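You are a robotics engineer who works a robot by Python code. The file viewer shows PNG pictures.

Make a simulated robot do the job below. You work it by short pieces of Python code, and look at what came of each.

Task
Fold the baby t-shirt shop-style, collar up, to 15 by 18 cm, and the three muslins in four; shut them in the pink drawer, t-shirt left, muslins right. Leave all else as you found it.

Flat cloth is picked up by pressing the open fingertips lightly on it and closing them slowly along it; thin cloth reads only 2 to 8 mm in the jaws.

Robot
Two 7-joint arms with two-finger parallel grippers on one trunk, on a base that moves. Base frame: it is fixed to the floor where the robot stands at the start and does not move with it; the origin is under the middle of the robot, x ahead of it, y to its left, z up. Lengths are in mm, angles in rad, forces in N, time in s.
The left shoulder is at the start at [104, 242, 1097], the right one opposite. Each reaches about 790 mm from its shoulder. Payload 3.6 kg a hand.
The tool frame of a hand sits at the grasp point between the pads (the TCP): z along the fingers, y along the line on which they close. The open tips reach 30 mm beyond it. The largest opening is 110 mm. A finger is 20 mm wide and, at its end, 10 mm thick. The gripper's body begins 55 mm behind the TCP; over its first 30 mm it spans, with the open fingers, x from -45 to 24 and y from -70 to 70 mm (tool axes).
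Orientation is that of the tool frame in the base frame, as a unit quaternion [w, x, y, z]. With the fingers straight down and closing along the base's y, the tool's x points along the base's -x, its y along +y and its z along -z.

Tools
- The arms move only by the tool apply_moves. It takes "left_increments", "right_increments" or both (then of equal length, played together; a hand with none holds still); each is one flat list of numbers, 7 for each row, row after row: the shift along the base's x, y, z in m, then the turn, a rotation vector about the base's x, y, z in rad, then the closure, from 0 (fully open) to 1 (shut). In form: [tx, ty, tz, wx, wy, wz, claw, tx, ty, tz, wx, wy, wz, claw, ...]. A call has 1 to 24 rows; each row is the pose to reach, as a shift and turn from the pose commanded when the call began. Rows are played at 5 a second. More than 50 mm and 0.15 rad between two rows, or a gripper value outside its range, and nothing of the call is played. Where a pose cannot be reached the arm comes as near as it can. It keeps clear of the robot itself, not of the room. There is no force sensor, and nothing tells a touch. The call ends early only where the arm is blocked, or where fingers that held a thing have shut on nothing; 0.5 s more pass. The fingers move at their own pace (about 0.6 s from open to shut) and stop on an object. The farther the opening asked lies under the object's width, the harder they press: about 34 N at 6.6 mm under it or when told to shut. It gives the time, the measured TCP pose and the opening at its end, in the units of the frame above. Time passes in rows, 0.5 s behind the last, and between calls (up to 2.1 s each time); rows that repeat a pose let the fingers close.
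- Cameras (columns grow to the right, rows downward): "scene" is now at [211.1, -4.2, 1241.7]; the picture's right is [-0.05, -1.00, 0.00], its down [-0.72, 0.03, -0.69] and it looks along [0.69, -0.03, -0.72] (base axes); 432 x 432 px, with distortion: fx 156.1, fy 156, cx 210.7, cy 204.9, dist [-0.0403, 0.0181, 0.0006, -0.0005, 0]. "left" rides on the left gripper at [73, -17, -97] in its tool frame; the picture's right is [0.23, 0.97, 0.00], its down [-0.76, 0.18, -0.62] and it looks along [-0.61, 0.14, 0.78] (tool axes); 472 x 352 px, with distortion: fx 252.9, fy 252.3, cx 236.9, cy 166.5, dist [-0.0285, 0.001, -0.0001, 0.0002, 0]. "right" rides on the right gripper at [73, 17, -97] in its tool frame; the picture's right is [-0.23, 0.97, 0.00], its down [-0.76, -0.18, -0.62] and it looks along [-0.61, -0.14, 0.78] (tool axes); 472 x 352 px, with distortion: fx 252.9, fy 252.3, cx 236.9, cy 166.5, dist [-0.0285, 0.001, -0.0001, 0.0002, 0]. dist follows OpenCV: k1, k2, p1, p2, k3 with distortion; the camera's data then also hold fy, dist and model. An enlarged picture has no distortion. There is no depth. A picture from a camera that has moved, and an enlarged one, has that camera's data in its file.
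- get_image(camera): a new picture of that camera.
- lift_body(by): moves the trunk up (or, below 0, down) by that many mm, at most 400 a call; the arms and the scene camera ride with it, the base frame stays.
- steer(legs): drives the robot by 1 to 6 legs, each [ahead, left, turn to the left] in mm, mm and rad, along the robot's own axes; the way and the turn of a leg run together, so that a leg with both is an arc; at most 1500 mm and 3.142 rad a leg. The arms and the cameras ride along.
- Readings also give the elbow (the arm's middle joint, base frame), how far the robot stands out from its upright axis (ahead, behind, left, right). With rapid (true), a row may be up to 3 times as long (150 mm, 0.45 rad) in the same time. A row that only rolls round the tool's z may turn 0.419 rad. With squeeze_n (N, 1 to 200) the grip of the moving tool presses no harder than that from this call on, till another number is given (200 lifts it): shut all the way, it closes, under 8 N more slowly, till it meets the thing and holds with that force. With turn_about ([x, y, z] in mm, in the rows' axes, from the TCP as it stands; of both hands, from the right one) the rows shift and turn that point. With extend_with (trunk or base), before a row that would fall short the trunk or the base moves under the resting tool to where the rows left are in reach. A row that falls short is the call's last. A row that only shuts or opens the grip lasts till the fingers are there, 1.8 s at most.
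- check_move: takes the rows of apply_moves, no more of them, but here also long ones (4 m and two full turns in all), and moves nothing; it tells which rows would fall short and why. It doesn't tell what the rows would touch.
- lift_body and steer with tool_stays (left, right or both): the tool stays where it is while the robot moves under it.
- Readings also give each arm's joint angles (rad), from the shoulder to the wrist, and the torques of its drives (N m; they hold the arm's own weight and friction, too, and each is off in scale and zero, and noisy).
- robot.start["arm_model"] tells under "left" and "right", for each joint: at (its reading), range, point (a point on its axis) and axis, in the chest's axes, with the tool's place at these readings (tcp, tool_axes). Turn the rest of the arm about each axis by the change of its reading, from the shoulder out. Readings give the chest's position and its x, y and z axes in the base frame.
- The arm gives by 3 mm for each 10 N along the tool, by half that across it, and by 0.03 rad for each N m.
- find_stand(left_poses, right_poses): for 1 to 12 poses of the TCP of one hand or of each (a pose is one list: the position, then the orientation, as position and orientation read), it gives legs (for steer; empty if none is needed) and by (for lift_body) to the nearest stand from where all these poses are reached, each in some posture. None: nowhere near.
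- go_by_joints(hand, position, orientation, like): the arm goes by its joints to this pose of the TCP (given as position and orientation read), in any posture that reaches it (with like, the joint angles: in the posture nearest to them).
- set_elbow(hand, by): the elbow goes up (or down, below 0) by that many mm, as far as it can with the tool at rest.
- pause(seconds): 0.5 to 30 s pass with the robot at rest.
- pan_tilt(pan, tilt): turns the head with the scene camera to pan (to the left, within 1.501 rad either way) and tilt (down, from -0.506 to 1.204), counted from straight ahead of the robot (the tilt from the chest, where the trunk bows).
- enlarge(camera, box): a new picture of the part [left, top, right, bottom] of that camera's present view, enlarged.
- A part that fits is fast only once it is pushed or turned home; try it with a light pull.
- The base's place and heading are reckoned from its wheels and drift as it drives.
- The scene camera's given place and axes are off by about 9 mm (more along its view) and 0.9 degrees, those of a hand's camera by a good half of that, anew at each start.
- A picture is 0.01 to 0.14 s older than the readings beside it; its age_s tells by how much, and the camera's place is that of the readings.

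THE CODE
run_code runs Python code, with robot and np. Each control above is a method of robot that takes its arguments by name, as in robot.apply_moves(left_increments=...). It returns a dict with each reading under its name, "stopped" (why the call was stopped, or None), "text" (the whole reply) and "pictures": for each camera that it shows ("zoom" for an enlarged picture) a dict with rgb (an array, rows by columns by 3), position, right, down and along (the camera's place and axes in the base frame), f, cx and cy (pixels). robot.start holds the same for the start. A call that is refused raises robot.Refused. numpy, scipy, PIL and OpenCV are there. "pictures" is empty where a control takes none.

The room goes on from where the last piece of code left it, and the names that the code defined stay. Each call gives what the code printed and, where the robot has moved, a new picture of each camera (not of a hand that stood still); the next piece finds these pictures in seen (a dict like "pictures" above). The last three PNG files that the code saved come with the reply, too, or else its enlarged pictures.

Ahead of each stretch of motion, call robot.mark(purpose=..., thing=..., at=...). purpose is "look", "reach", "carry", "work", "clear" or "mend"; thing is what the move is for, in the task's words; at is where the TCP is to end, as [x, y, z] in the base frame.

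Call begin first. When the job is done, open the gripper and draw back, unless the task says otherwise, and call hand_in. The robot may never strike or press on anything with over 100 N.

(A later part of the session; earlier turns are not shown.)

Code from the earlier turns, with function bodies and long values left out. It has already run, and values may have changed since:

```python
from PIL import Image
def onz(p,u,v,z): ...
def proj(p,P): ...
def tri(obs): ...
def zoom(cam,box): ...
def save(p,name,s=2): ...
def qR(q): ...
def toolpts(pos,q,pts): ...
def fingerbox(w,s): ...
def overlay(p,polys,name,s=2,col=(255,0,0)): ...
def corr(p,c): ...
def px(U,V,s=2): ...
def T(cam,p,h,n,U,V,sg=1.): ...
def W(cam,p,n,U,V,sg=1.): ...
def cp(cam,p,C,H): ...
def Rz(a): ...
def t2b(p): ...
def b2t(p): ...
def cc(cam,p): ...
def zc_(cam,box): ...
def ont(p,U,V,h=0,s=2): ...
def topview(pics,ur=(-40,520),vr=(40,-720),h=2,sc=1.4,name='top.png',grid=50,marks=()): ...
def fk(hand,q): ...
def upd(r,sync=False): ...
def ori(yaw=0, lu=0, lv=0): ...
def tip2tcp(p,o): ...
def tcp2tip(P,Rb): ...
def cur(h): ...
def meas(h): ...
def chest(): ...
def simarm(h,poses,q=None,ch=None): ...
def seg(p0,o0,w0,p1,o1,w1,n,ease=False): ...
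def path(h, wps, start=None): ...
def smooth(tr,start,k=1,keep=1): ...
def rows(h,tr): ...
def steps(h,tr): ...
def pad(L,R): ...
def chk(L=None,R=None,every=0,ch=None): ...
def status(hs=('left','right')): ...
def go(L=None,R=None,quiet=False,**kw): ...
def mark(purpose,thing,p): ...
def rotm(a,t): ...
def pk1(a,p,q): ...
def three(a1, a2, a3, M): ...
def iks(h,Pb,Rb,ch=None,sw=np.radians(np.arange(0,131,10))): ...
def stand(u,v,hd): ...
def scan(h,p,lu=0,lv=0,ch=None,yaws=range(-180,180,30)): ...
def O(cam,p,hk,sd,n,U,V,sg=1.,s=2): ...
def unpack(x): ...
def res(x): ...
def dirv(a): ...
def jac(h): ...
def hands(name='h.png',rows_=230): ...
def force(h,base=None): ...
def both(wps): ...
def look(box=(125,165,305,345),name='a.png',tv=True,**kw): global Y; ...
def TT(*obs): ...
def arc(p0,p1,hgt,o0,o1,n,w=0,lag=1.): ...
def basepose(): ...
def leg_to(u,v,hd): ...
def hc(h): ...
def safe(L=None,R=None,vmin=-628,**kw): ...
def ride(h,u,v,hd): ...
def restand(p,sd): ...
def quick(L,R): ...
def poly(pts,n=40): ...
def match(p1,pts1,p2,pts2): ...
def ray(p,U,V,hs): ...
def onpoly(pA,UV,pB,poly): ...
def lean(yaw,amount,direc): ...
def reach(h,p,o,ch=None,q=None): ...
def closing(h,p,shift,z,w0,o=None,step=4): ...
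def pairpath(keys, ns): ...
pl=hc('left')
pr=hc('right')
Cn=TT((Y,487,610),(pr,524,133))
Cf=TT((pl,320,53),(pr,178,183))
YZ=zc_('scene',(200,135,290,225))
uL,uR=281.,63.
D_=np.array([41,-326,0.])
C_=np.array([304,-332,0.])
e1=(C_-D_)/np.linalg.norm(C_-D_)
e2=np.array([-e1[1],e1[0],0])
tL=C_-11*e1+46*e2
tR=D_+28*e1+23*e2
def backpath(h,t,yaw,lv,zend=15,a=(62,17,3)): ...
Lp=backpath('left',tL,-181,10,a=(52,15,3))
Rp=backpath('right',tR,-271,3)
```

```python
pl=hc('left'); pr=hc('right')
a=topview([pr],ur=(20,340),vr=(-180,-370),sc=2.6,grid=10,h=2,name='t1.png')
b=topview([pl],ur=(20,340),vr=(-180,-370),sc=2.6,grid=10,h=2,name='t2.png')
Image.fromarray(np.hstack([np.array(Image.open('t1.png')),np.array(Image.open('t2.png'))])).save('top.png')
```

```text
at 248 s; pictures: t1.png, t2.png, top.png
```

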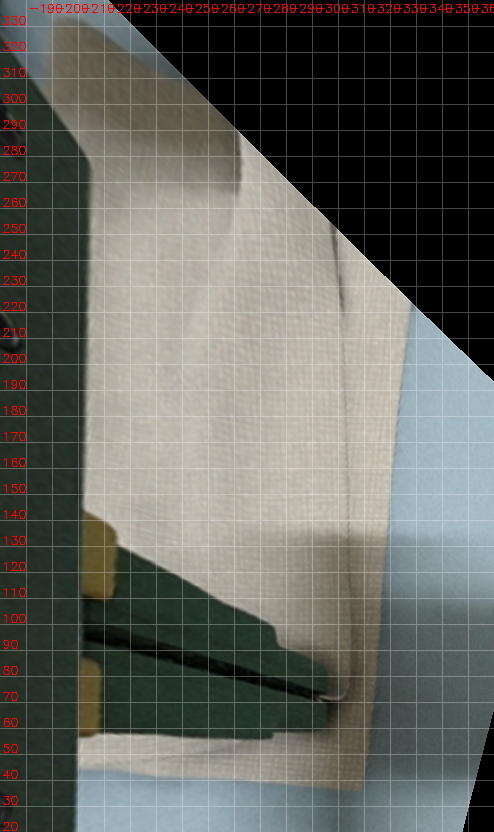

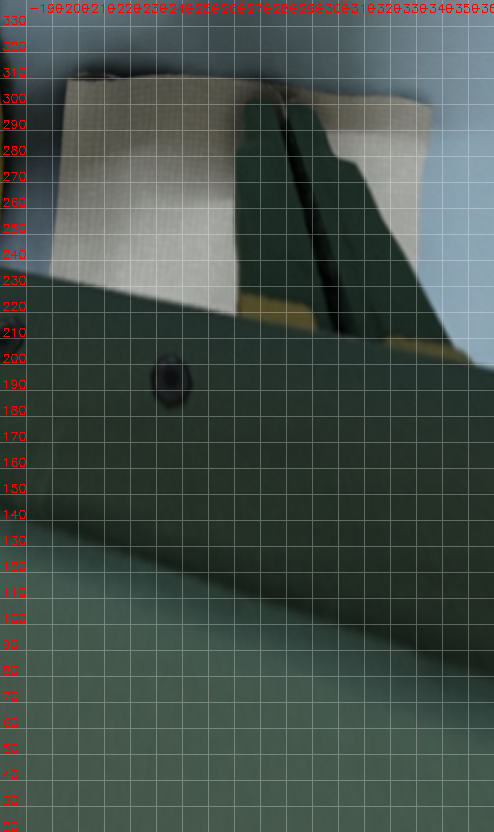

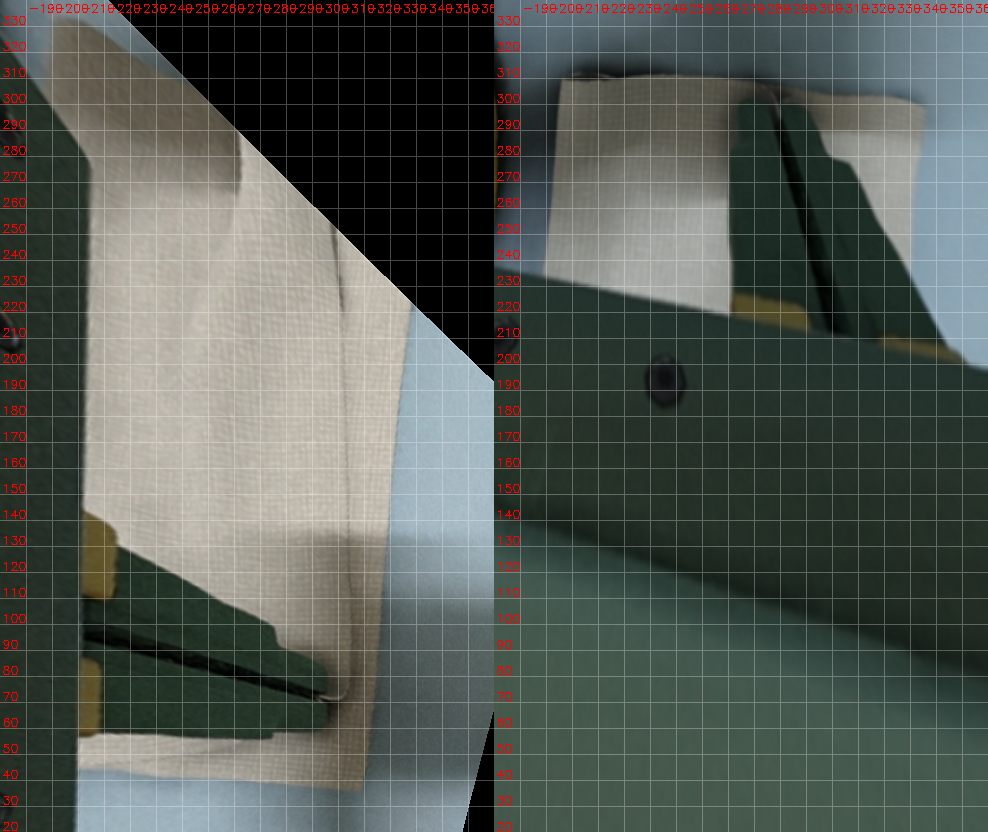

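```python
pL=np.array([293,-296,13.]); pR=np.array([69,-301,12.])
Lp=path('left',[(pL,ori(-184,0,6),0,3),(pL+[0,-11,-1],None,33,4),(pL+[0,-12,22],None,None,2),((255,-250,62),ori(-184,0,12),30,4)])
Rp=path('right',[(pR,ori(-274,0,2),0,3),(pR+[-9,1,-1],None,28,4),(pR+[-9,0,24],None,None,2),((120,-345,62),ori(-274,0,-3),34,4)])
mark('clear','grey muslin',(120,-345,62))
chk(Lp,Rp); safe(Lp,Rp); look(box=(140,170,300,330),ur=(0,360),vr=(-130,-430),sc=2.5,grid=20); hands(rows_=240)
```

```text
left 13 rows; step 19 mm 0.029 rad | err max 0.0 elbow v min -40 z min 147 end [168.  39. 147.] [ 1.14  0.2  -0.8   1.65  1.85 -2.44 -0.94] dq max 0.14
right 13 rows; step 20 mm 0.022 rad | err max 0.0 elbow v min -575 z min 384 end [ -23. -575.  406.] [ 2.15  0.46 -2.1   2.02 -1.75  1.25  2.39] dq max 0.10
every row is in reach
t 251.6
left tip [ 255.4 -249.3   61.8] d [ 0.4  0.7 -0.2] rot 0.006 w 30.0 elb [169.  41. 149.] q [ 1.15  0.21 -0.81  1.65  1.86 -2.44 -0.93] tq [14.9 -2.3  4.7  3.  -0.1  0.1 -0.1]
right tip [ 120.4 -344.1   62.9] d [0.4 0.9 0.9] rot 0.007 w 34.4 elb [ -24. -582.  392.] q [ 2.1   0.49 -2.04  2.02 -1.81  1.32  2.38] tq [14.5  0.8  4.  -0.8 -0.1 -0.   0.1]
at 252 s; pictures: scene, right, left, a.png, top.png, h.png
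```

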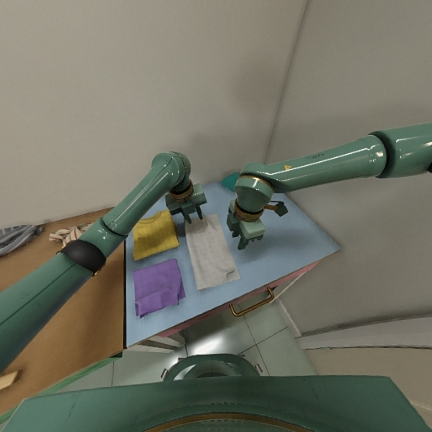

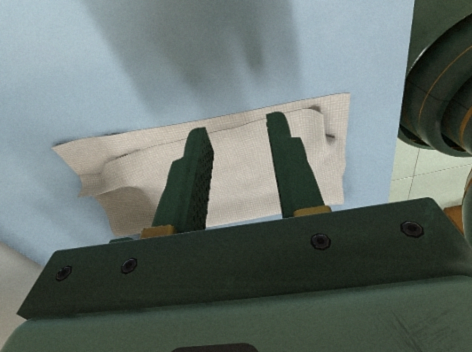

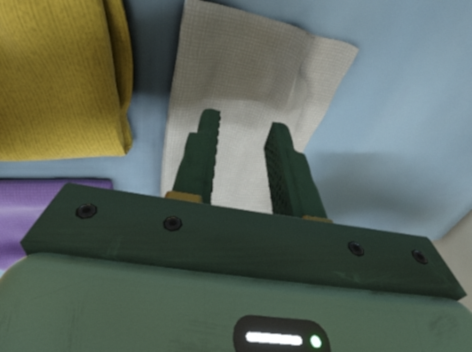

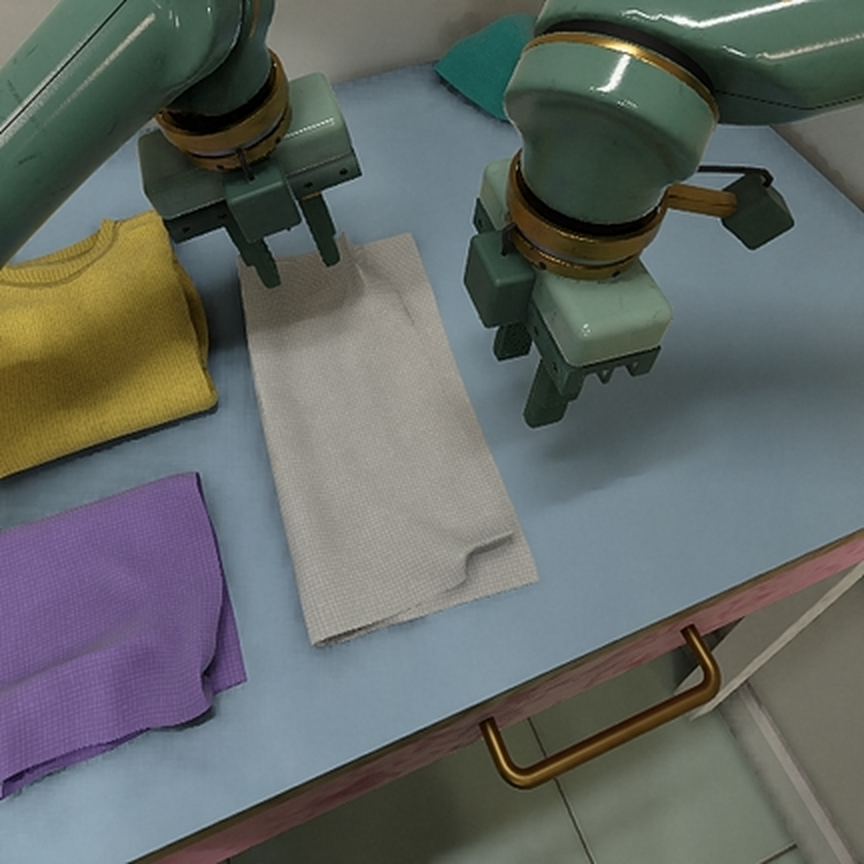

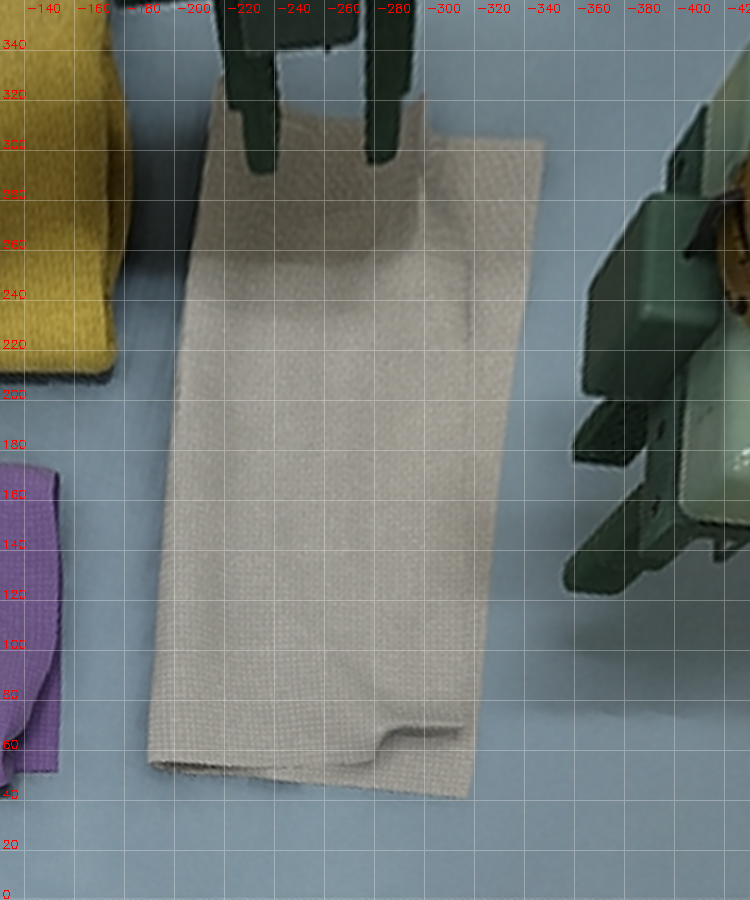

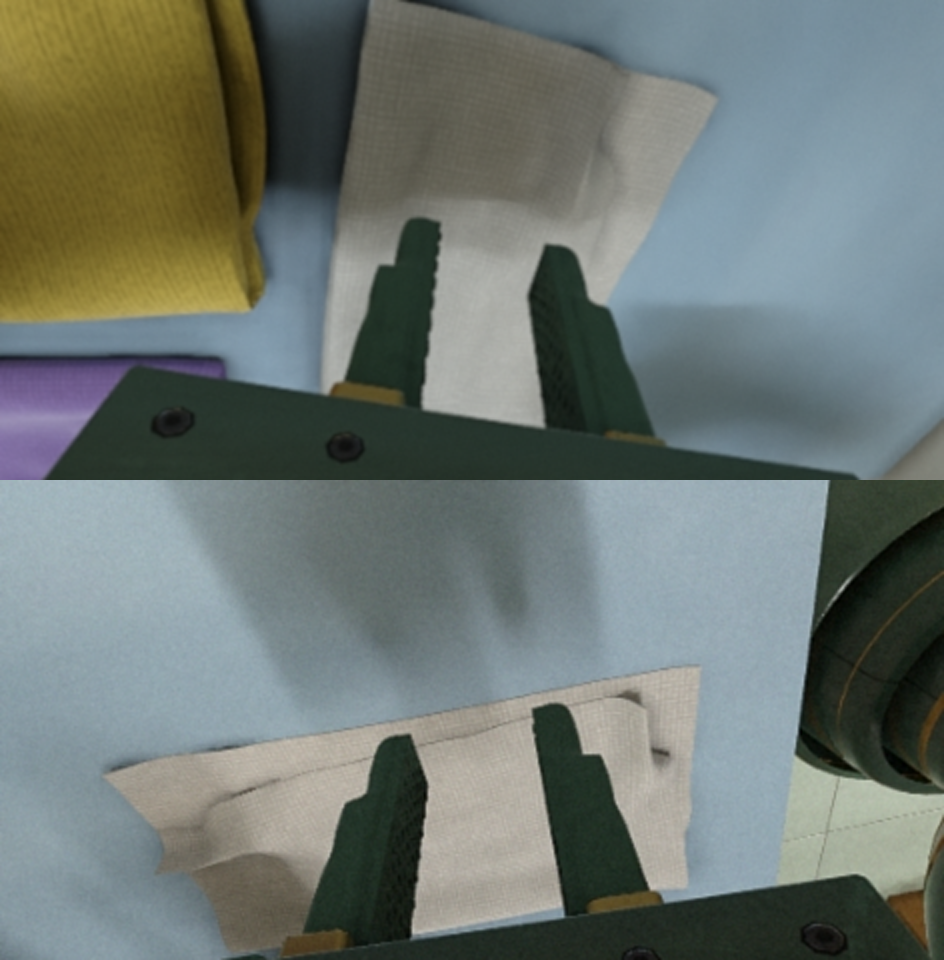

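```python
Z1=zc_('right',(40,120,160,220)); Z2=zc_('right',(270,80,370,170)); Z3=zc_('left',(250,0,380,130))
Z4=zc_('scene',(190,205,230,245)); Z5=zc_('scene',(205,255,245,295))
Image.fromarray(np.vstack([np.hstack([Z1['rgb'],Z2['rgb']]),np.hstack([Z3['rgb'],np.zeros_like(Z3['rgb'])])])).save('a.png')
Image.fromarray(np.hstack([Z4['rgb'],Z5['rgb']])).save('b.png')
```

```text
at 252 s; pictures: a.png, b.png
```

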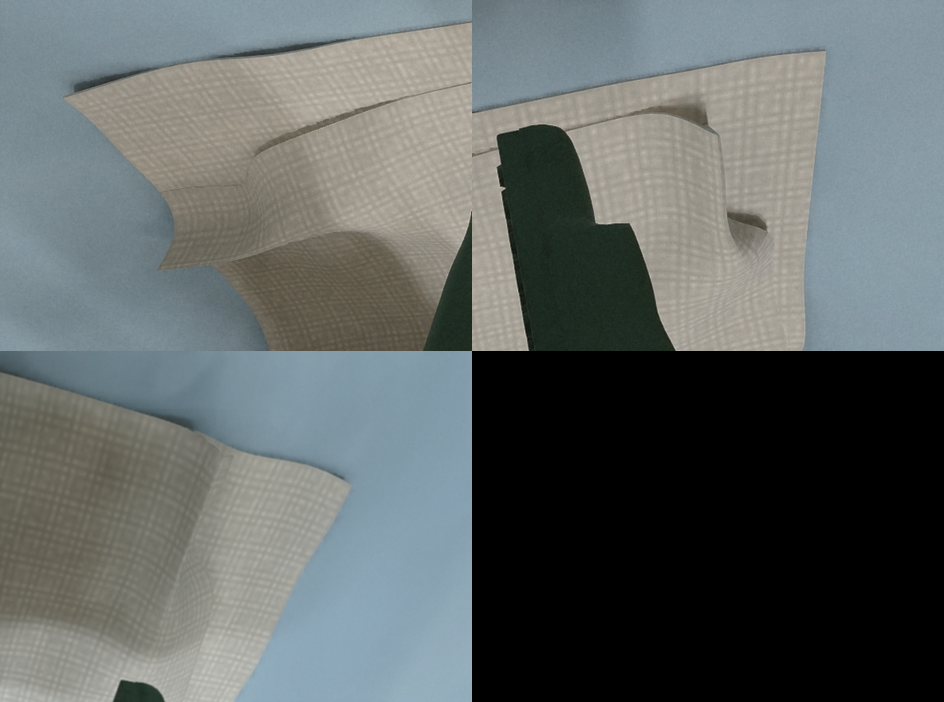

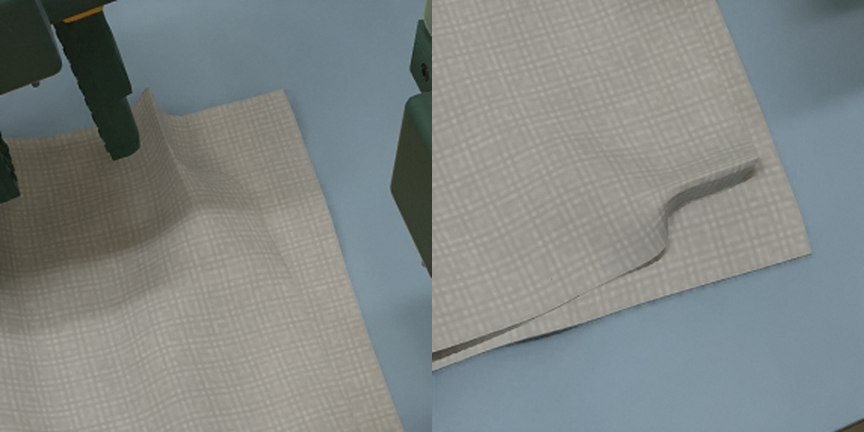

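```python
pl=hc('left'); pr=hc('right')
print('open near',ont(pr,700,666-480,1),'open far',ont(pr,104,773-480,2),ont(pl,717,96,2))
print('closed near',ont(Y,312,643,5),'closed far',ont(Y,240,255,12),ont(pl,374,0,12))
topview([pr],ur=(110,240),vr=(-280,-370),sc=6,grid=10,h=2)
for a,b in ((3,-3),(5,-5),(7,-5),(8,-8),(10,-6),(12,-8)):
    Lp=path('left',[((185,-207,50),ori(-96,0,a),40,12),((184,-208,5),None,None,3)])
    Rp=path('right',[((171,-345,60),ori(-276,0,b),40,8),((171,-324,40),None,None,4),((171,-324,5),None,None,3)])
    print(a,b,quick(Lp,Rp))
```

```text
open near [  35.9 -316.2    1. ] open far [ 296.9 -346.9    2. ] [ 300.2 -350.6    2. ]
closed near [  54.7 -189.6    5. ] closed far [ 319.7 -218.7   12. ] [ 315.3 -217.7   12. ]
3 -3 ('every row is in reach', (np.float64(-580.0), array([ 1.95,  0.33, -2.06,  1.74, -1.83,  1.26,  2.35])))
5 -5 ('every row is in reach', (np.float64(-580.0), array([ 1.93,  0.35, -2.05,  1.75, -1.81,  1.24,  2.33])))
7 -5 ('every row is in reach', (np.float64(-580.0), array([ 1.93,  0.35, -2.05,  1.75, -1.81,  1.24,  2.33])))
8 -8 ('every row is in reach', (np.float64(-582.0), array([ 1.92,  0.39, -2.03,  1.75, -1.79,  1.21,  2.3 ])))
10 -6 ('every row is in reach', (np.float64(-581.0), array([ 1.93,  0.36, -2.04,  1.75, -1.8 ,  1.23,  2.32])))
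12 -8 ('every row is in reach', (np.float64(-582.0), array([ 1.92,  0.39, -2.03,  1.75, -1.79,  1.21,  2.3 ])))
at 252 s; pictures: scene, top.png
```

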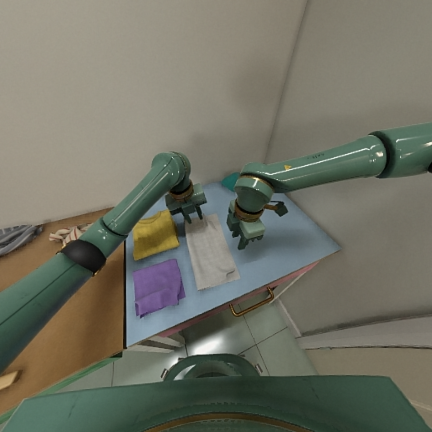

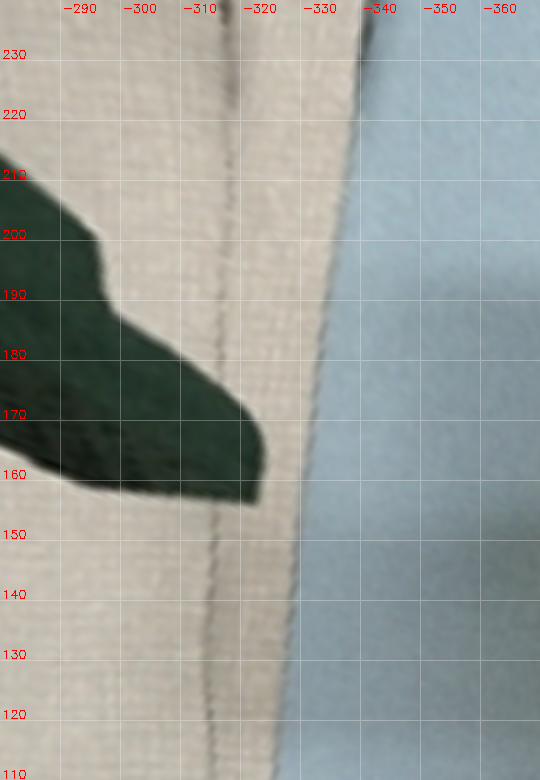

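```python
gL=np.array([186,-206,0.]); gR=np.array([169.5,-323,0.]); oL=ori(-96,0,3); oR=ori(-276,0,-5)
Lp=path('left',[(gL+[8,4,48],oL,42,11),(gL+[0,0,24],None,None,2)])
Rp=path('right',[(None,None,None,5),(gR+[0,-4,45],oR,42,6),(gR+[0,0,20],None,None,2)])
mark('reach','grey muslin',gR+[0,0,4])
safe(Lp,Rp); hands(rows_=240)
pl=hc('left'); pr=hc('right')
topview([pl],ur=(130,240),vr=(-170,-250),sc=6,grid=10,h=5,name='t1.png'); topview([pr],ur=(115,225),vr=(-285,-365),sc=6,grid=10,h=2,name='t2.png')
Image.fromarray(np.hstack([np.array(Image.open('t1.png')),np.array(Image.open('t2.png'))])).save('top.png'); hands(rows_=240); look(box=(140,170,300,330),tv=False)
```

```text
t 254.9
left tip [ 186.2 -204.7   23.4] d [ 0.2  1.3 -0.6] rot 0.007 w 41.8 elb [192.  89. 183.] q [ 1.29  0.4  -1.23  1.89  1.93 -2.22  0.79] tq [13.3 -0.2  6.4  2.4 -0.1  0.  -0.2]
right tip [ 170.  -321.7   20.1] d [0.5 1.3 0.1] rot 0.004 w 40.3 elb [   8. -551.  356.] q [ 1.96  0.36 -2.03  1.77 -1.81  1.27  2.34] tq [15.6  0.6  4.  -0.8 -0.1 -0.1  0.1]
at 255 s; pictures: scene, right, left, top.png, h.png, a.png
```

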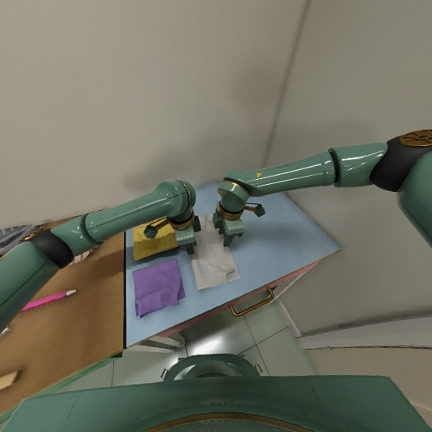

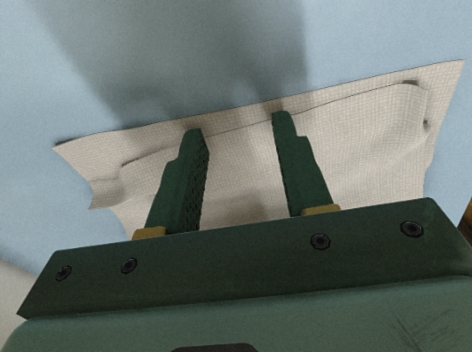

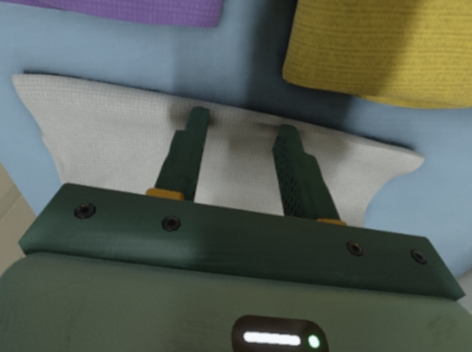

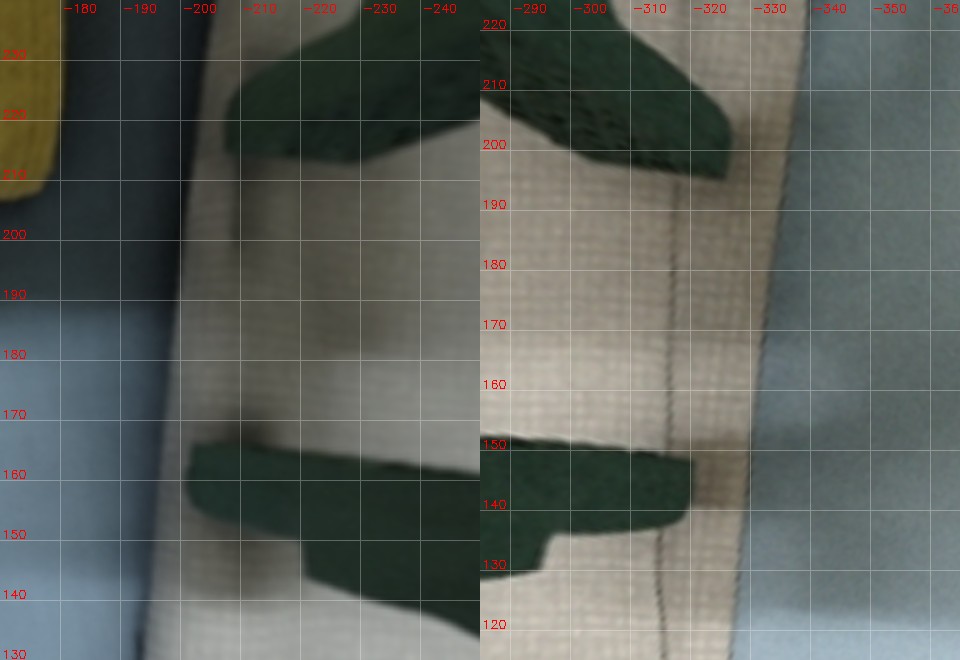

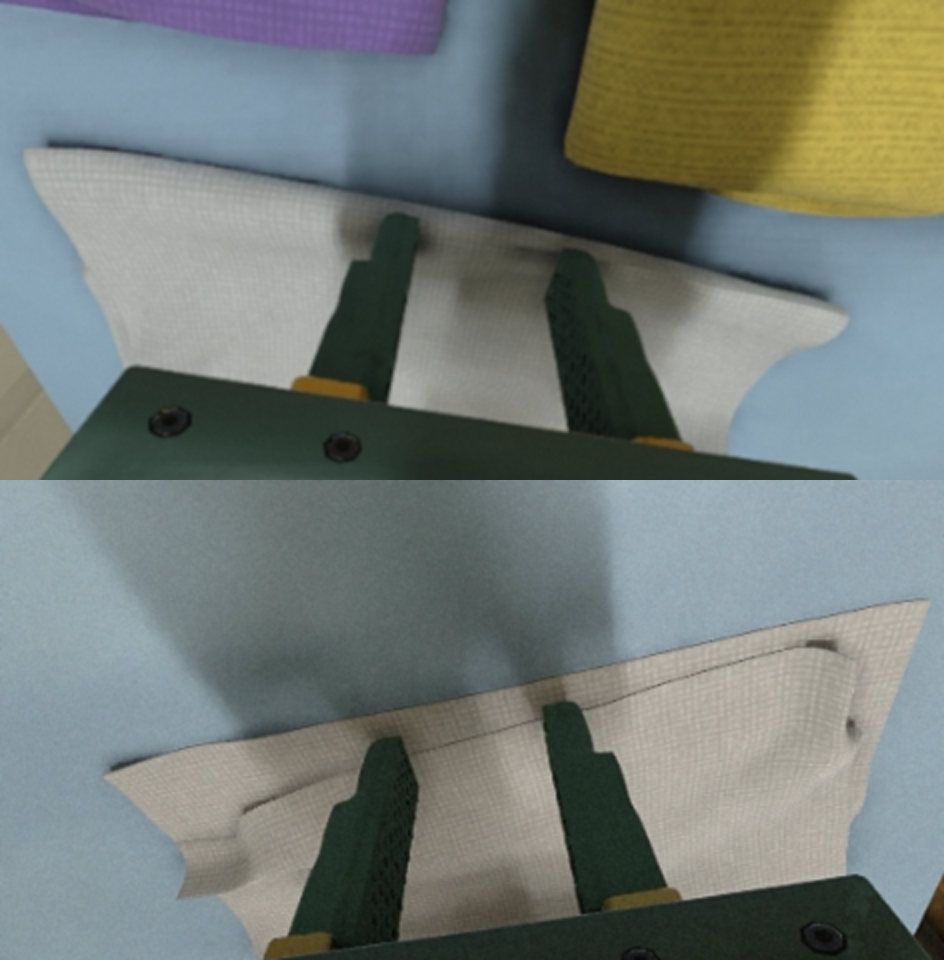

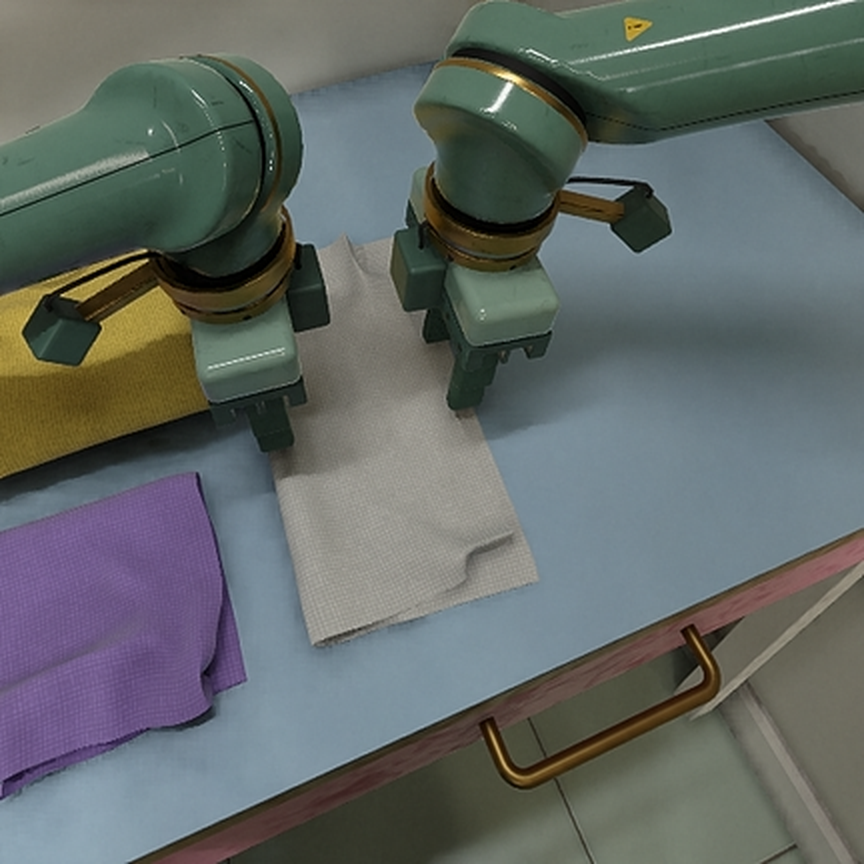

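```python
gL=np.array([186,-207.5,0.]); gR=np.array([169.5,-324,0.]); ax=dirv(-6)
Lp=path('left',[(gL+[0,0,9],None,None,1),(gL+[0,0,1],None,None,2)])+closing('left',gL,10*ax,1,42,oL)
Rp=path('right',[(gR+[0,0,9],None,None,1),(gR+[0,0,1],None,None,2)])+closing('right',gR,10*ax,1,42,oR)
mark('work','grey muslin',gR+[0,0,4])
safe(Lp,Rp); hands(rows_=240); look(box=(160,185,280,305),tv=False)
```

```text
t 257.6
left tip [ 194.1 -208.6    6.2] d [-1.8 -0.   5.2] rot 0.007 w 4.1 elb [186.  88. 171.] q [ 1.25  0.39 -1.21  1.84  1.86 -2.18  0.71] tq [ 9.2  2.2  3.5 -0.9 -0.9 -0.5 -0.1]
right tip [ 178.4 -322.9    5.7] d [-1.1  2.2  4.7] rot 0.002 w 2.2 elb [  13. -546.  346.] q [ 1.93  0.33 -2.04  1.71 -1.79  1.24  2.31] tq [13.4  0.4  2.4 -1.4 -0.5 -0.2  0.1]
at 258 s; pictures: scene, right, left, h.png, a.png
```

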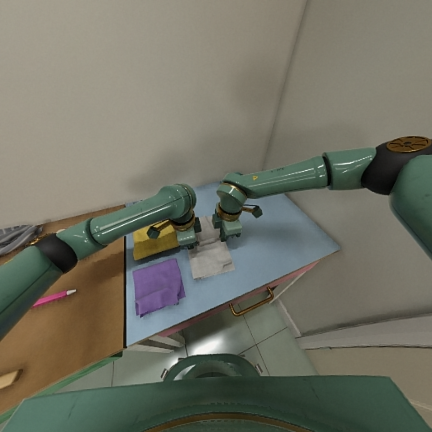

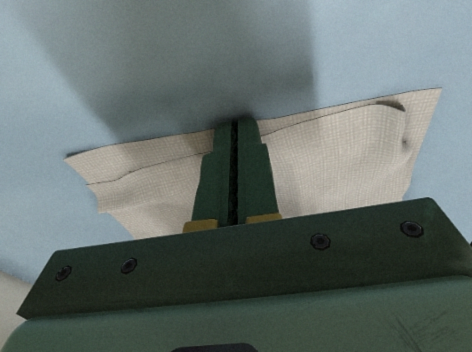

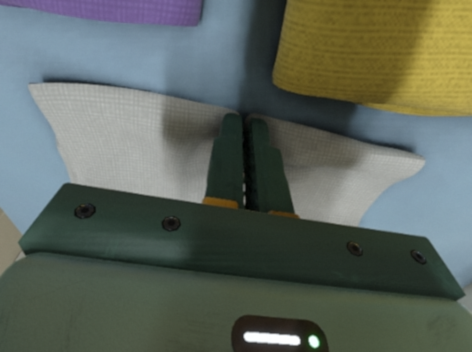

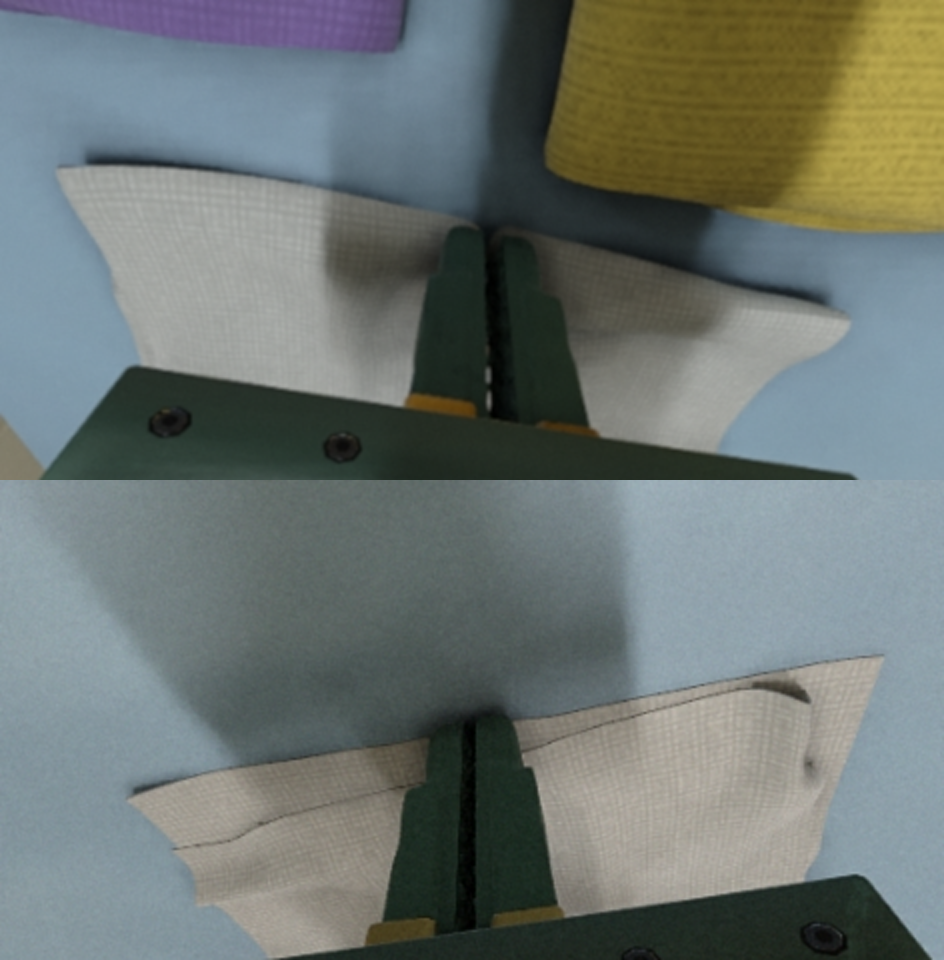

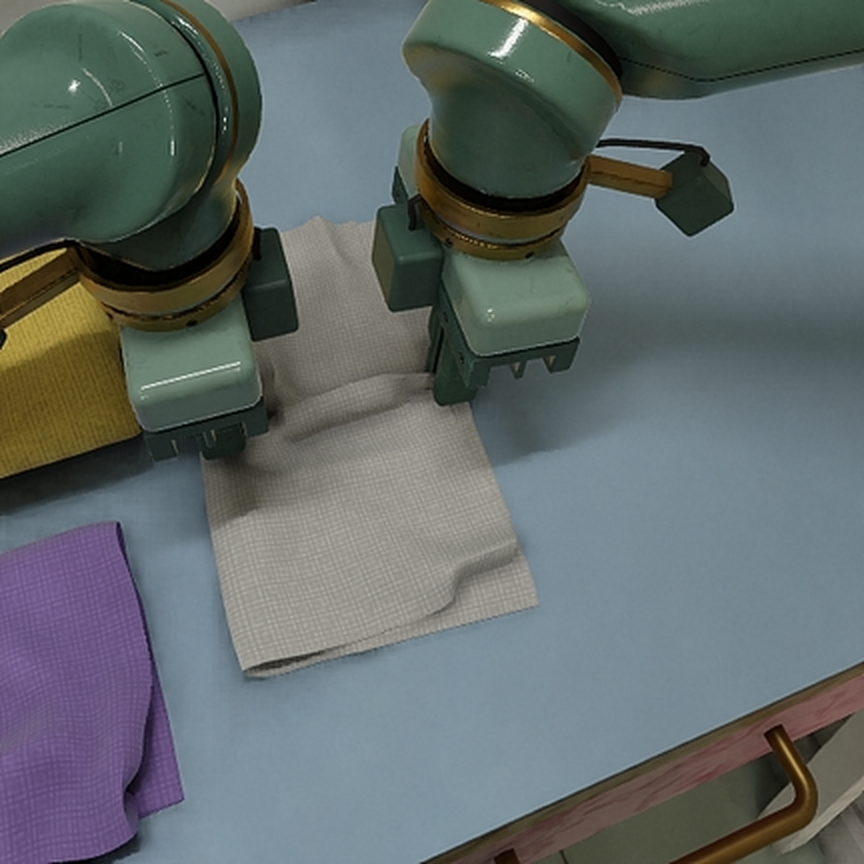

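```python
pr=hc('right'); print(ont(pr,882,657-480,1),ont(pr,128,797-480,2))
pL=np.array([194.5,-208,0.]); pR=np.array([179,-324,0.])
Lp=path('left',[(pL+[0,0,16],None,0,1),(pL+[10,0,75],None,0,4)])
Rp=path('right',[(pR+[0,0,16],None,0,1),(pR+[14,0,75],None,0,4)])
mark('work','grey muslin',pR+[14,0,75])
safe(Lp,Rp); hands(rows_=240); look(box=(160,170,280,290),tv=False)
```

```text
[  64.5 -314.2    1. ] [ 291.  -344.2    2. ]
t 259.2
left tip [ 205.2 -207.4   75.3] d [0.7 0.6 0.3] rot 0.007 w 1.9 elb [209.  84. 225.] q [ 1.44  0.41 -1.22  1.86  2.11 -2.26  0.82] tq [13.8 -0.5  7.2  0.8 -0.   0.1 -0.1]
right tip [ 193.5 -322.7   75.9] d [0.5 1.3 0.9] rot 0.002 w 2.2 elb [   7. -545.  386.] q [ 2.06  0.34 -1.98  1.7  -1.7   1.37  2.2 ] tq [16.   0.7  4.2 -1.6 -0.  -0.1  0.2]
at 259 s; pictures: scene, right, left, h.png, a.png
```

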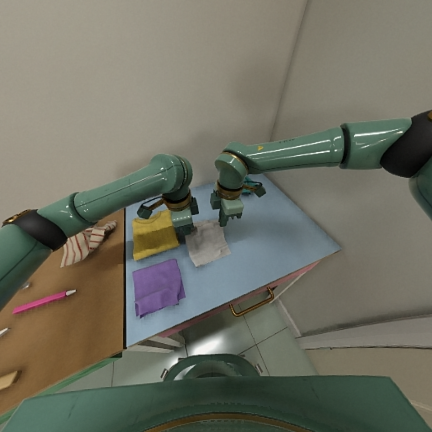

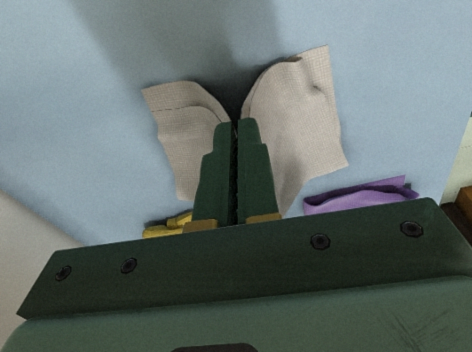

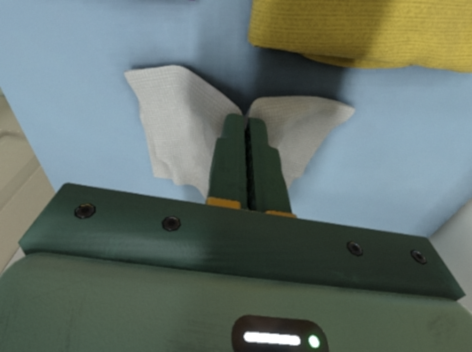

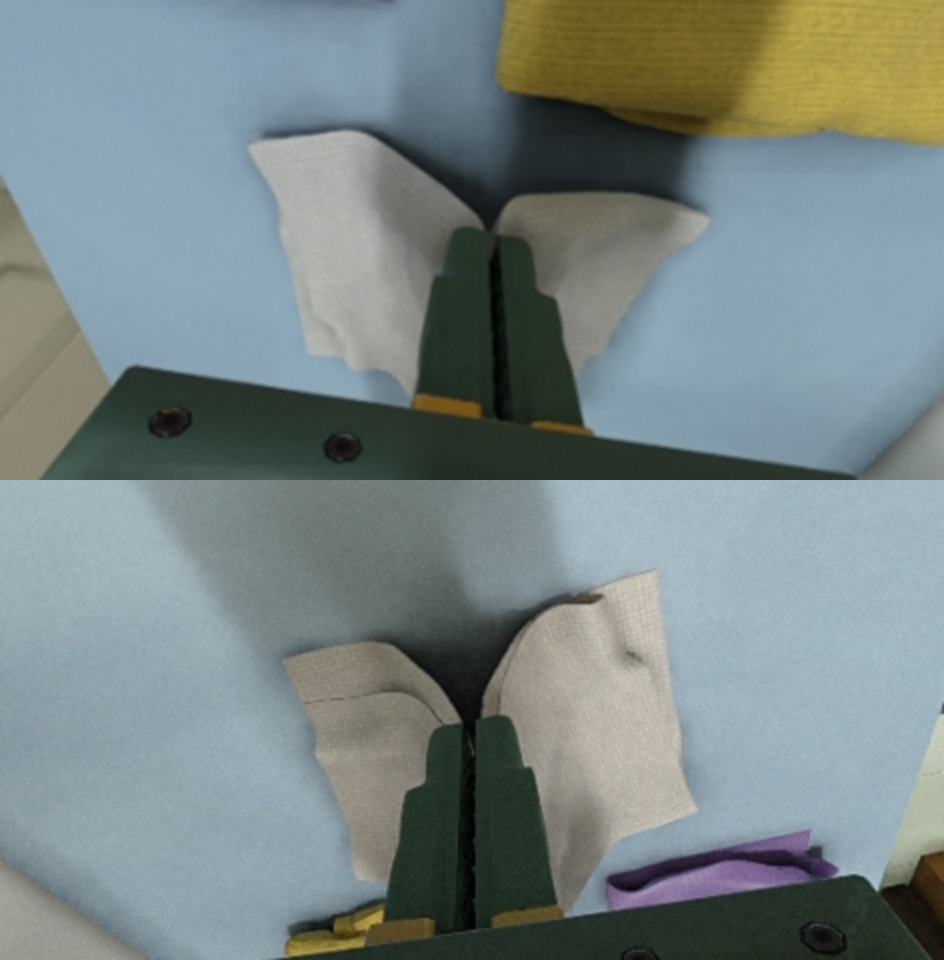

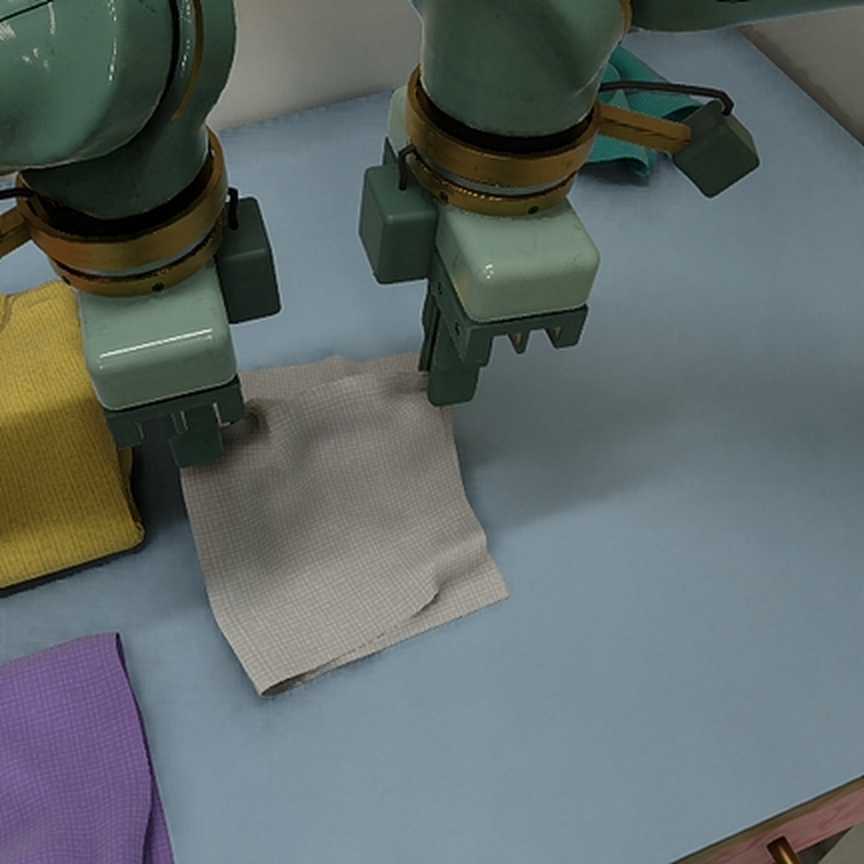

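```python
Lp=path('left',[((235,-208,140),ori(-95,-4,4),0,4),((340,-210,152),ori(-92,-16,6),0,5),((444,-212,146),ori(-90,-28,7),0,6,'e')]); Lp=smooth(Lp,cur('left')[0])
Rp=path('right',[((225,-324,140),ori(-275,-4,-5),0,4),((335,-327,152),ori(-272,-17,-5),0,5),((444,-329,146),ori(-270,-30,-5),0,6,'e')]); Rp=smooth(Rp,cur('right')[0])
chk(Lp,Rp); mark('carry','grey muslin',(322,-329,16))
safe(Lp,Rp); hands(rows_=240); look(box=(150,140,270,260),tv=False)
```

```text
left 15 rows; step 20 mm 0.043 rad | err max 0.0 elbow v min 52 z min 236 end [212.  52. 238.] [ 1.47  0.3  -0.94  1.34  1.38 -2.02  0.18] dq max 0.11
right 15 rows; step 21 mm 0.047 rad | err max 0.0 elbow v min -544 z min 354 end [  59. -435.  354.] [ 1.94 -0.05 -1.86  0.72 -1.72  1.13  1.72] dq max 0.11
every row is in reach
t 262.7
left tip [ 445.  -211.7  145.9] d [ 1.   0.3 -0.1] rot 0.005 w 1.9 elb [212.  52. 240.] q [ 1.48  0.3  -0.95  1.33  1.38 -2.02  0.18] tq [17.9  0.4  6.   2.5 -0.5  0.1 -0.1]
right tip [ 444.3 -327.5  146.2] d [0.3 1.5 0.2] rot 0.004 w 2.2 elb [  58. -434.  353.] q [ 1.94 -0.04 -1.84  0.73 -1.73  1.14  1.72] tq [20.   1.6  2.2 -2.3 -0.4 -0.4  0.1]
at 264 s; pictures: scene, right, left, h.png, a.png
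```

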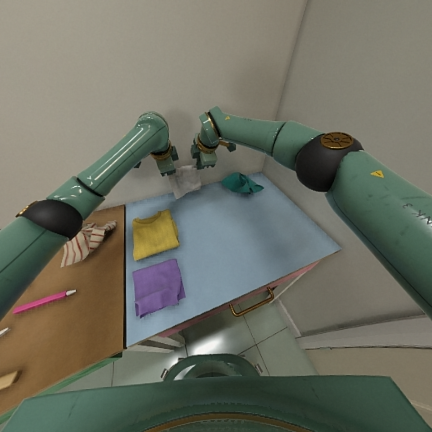

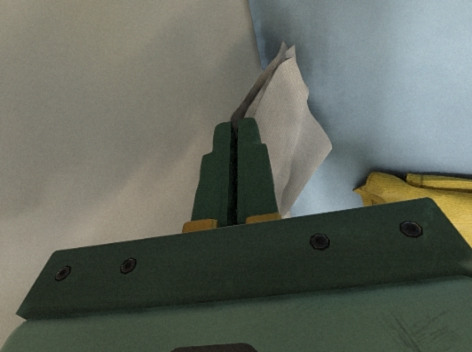

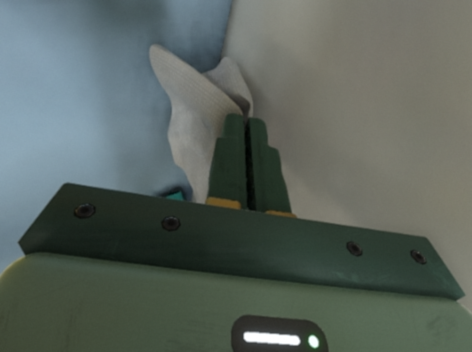

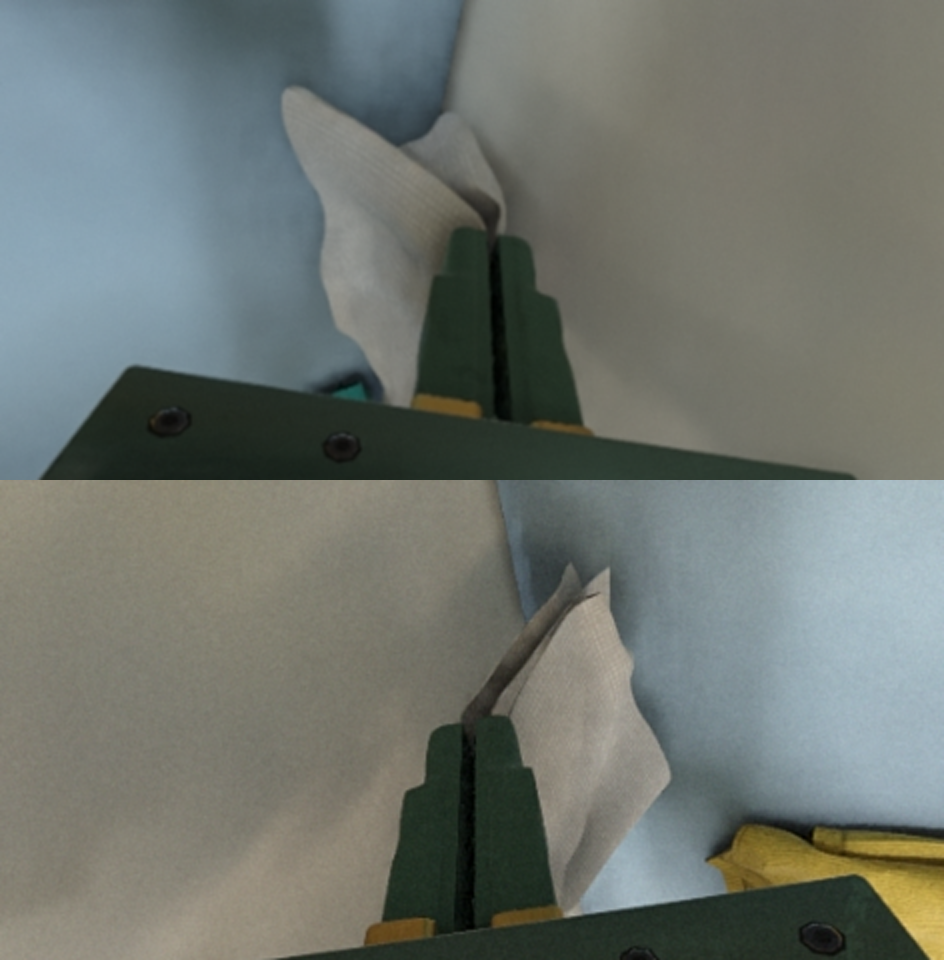

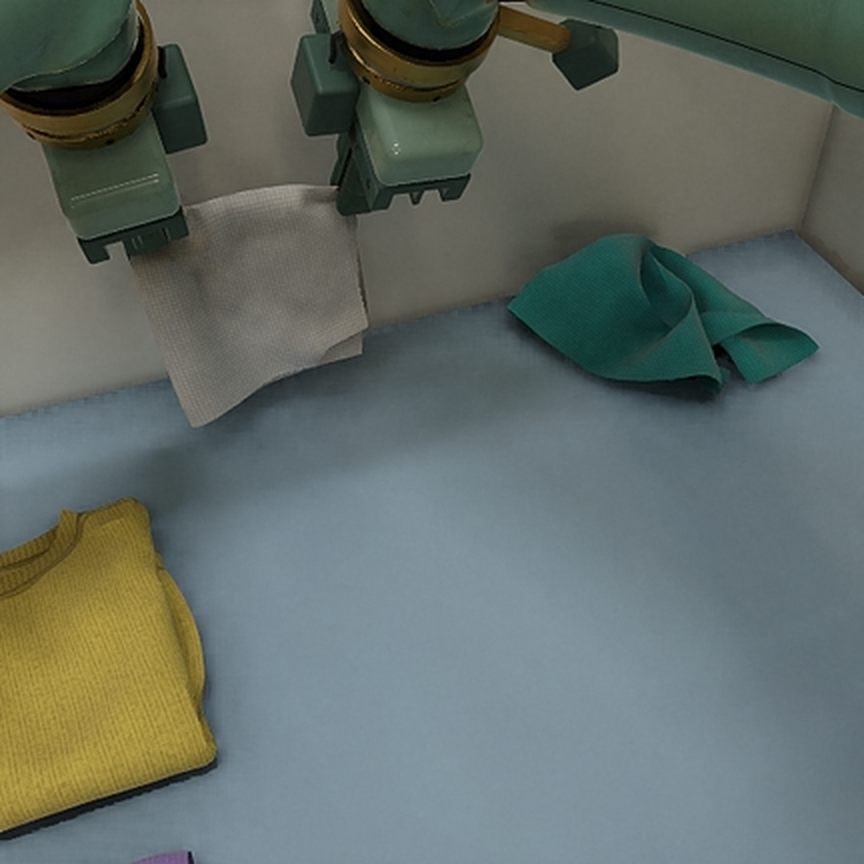

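```python
pl=hc('left'); pr=hc('right')
print('near closed',TT((pl,290,90),(Y,197,427),(pr,668,778-480)))
print('near open',TT((pr,609,567-480),(Y,360,354)),'far open',TT((pr,571,563-480),(Y,368,325)))
print([ont(pl,447,113,h) for h in (25,35,45)])
```

```text
near closed (array([ 418. , -215.3,   23.5]), [2.4, 1.2, 1.6])
near open (array([ 446.6, -329.2,   22.4]), [3.3, 3.3]) far open (array([ 457. , -338. ,   36.2]), [2.5, 2.5])
[array([ 489.3, -220.6,   25. ]), array([ 483.7, -216.1,   35. ]), array([ 478.2, -211.6,   45. ])]
at 265 s; pictures: none, as the robot has not moved
```

```python
def lay(h,v,yaw,lv,l0):
    p=path(h,[((441,v,124),None,0,2),((405,v,102),ori(yaw,l0+3,lv),0,3),((345,v,42),ori(yaw,-23,lv),0,4),((322,v,18),ori(yaw,-22,lv),0,3,'e')]); return smooth(p,cur(h)[0])
Lp=lay('left',-212,-90,7,-28); Rp=lay('right',-329,-270,-5,-30)
mark('carry','grey muslin',(322,-329,18))
safe(Lp,Rp); hands(rows_=240); look(box=(150,160,270,280),tv=False)
```

```text
t 267.5
left tip [ 321.9 -211.3   17.8] d [-0.1  0.7 -0.2] rot 0.005 w 1.9 elb [178.  90. 159.] q [ 1.18  0.39 -1.08  1.72  1.34 -2.05  0.49] tq [14.4  0.2  5.9  2.6 -0.3 -0.  -0.2]
right tip [ 322.4 -328.1   18.5] d [0.4 0.9 0.5] rot 0.009 w 2.2 elb [  32. -516.  333.] q [ 1.88  0.22 -2.02  1.4  -1.96  0.98  2.26] tq [17.6  1.   4.  -1.4 -0.3 -0.2  0.1]
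at 268 s; pictures: scene, right, left, h.png, a.png
```

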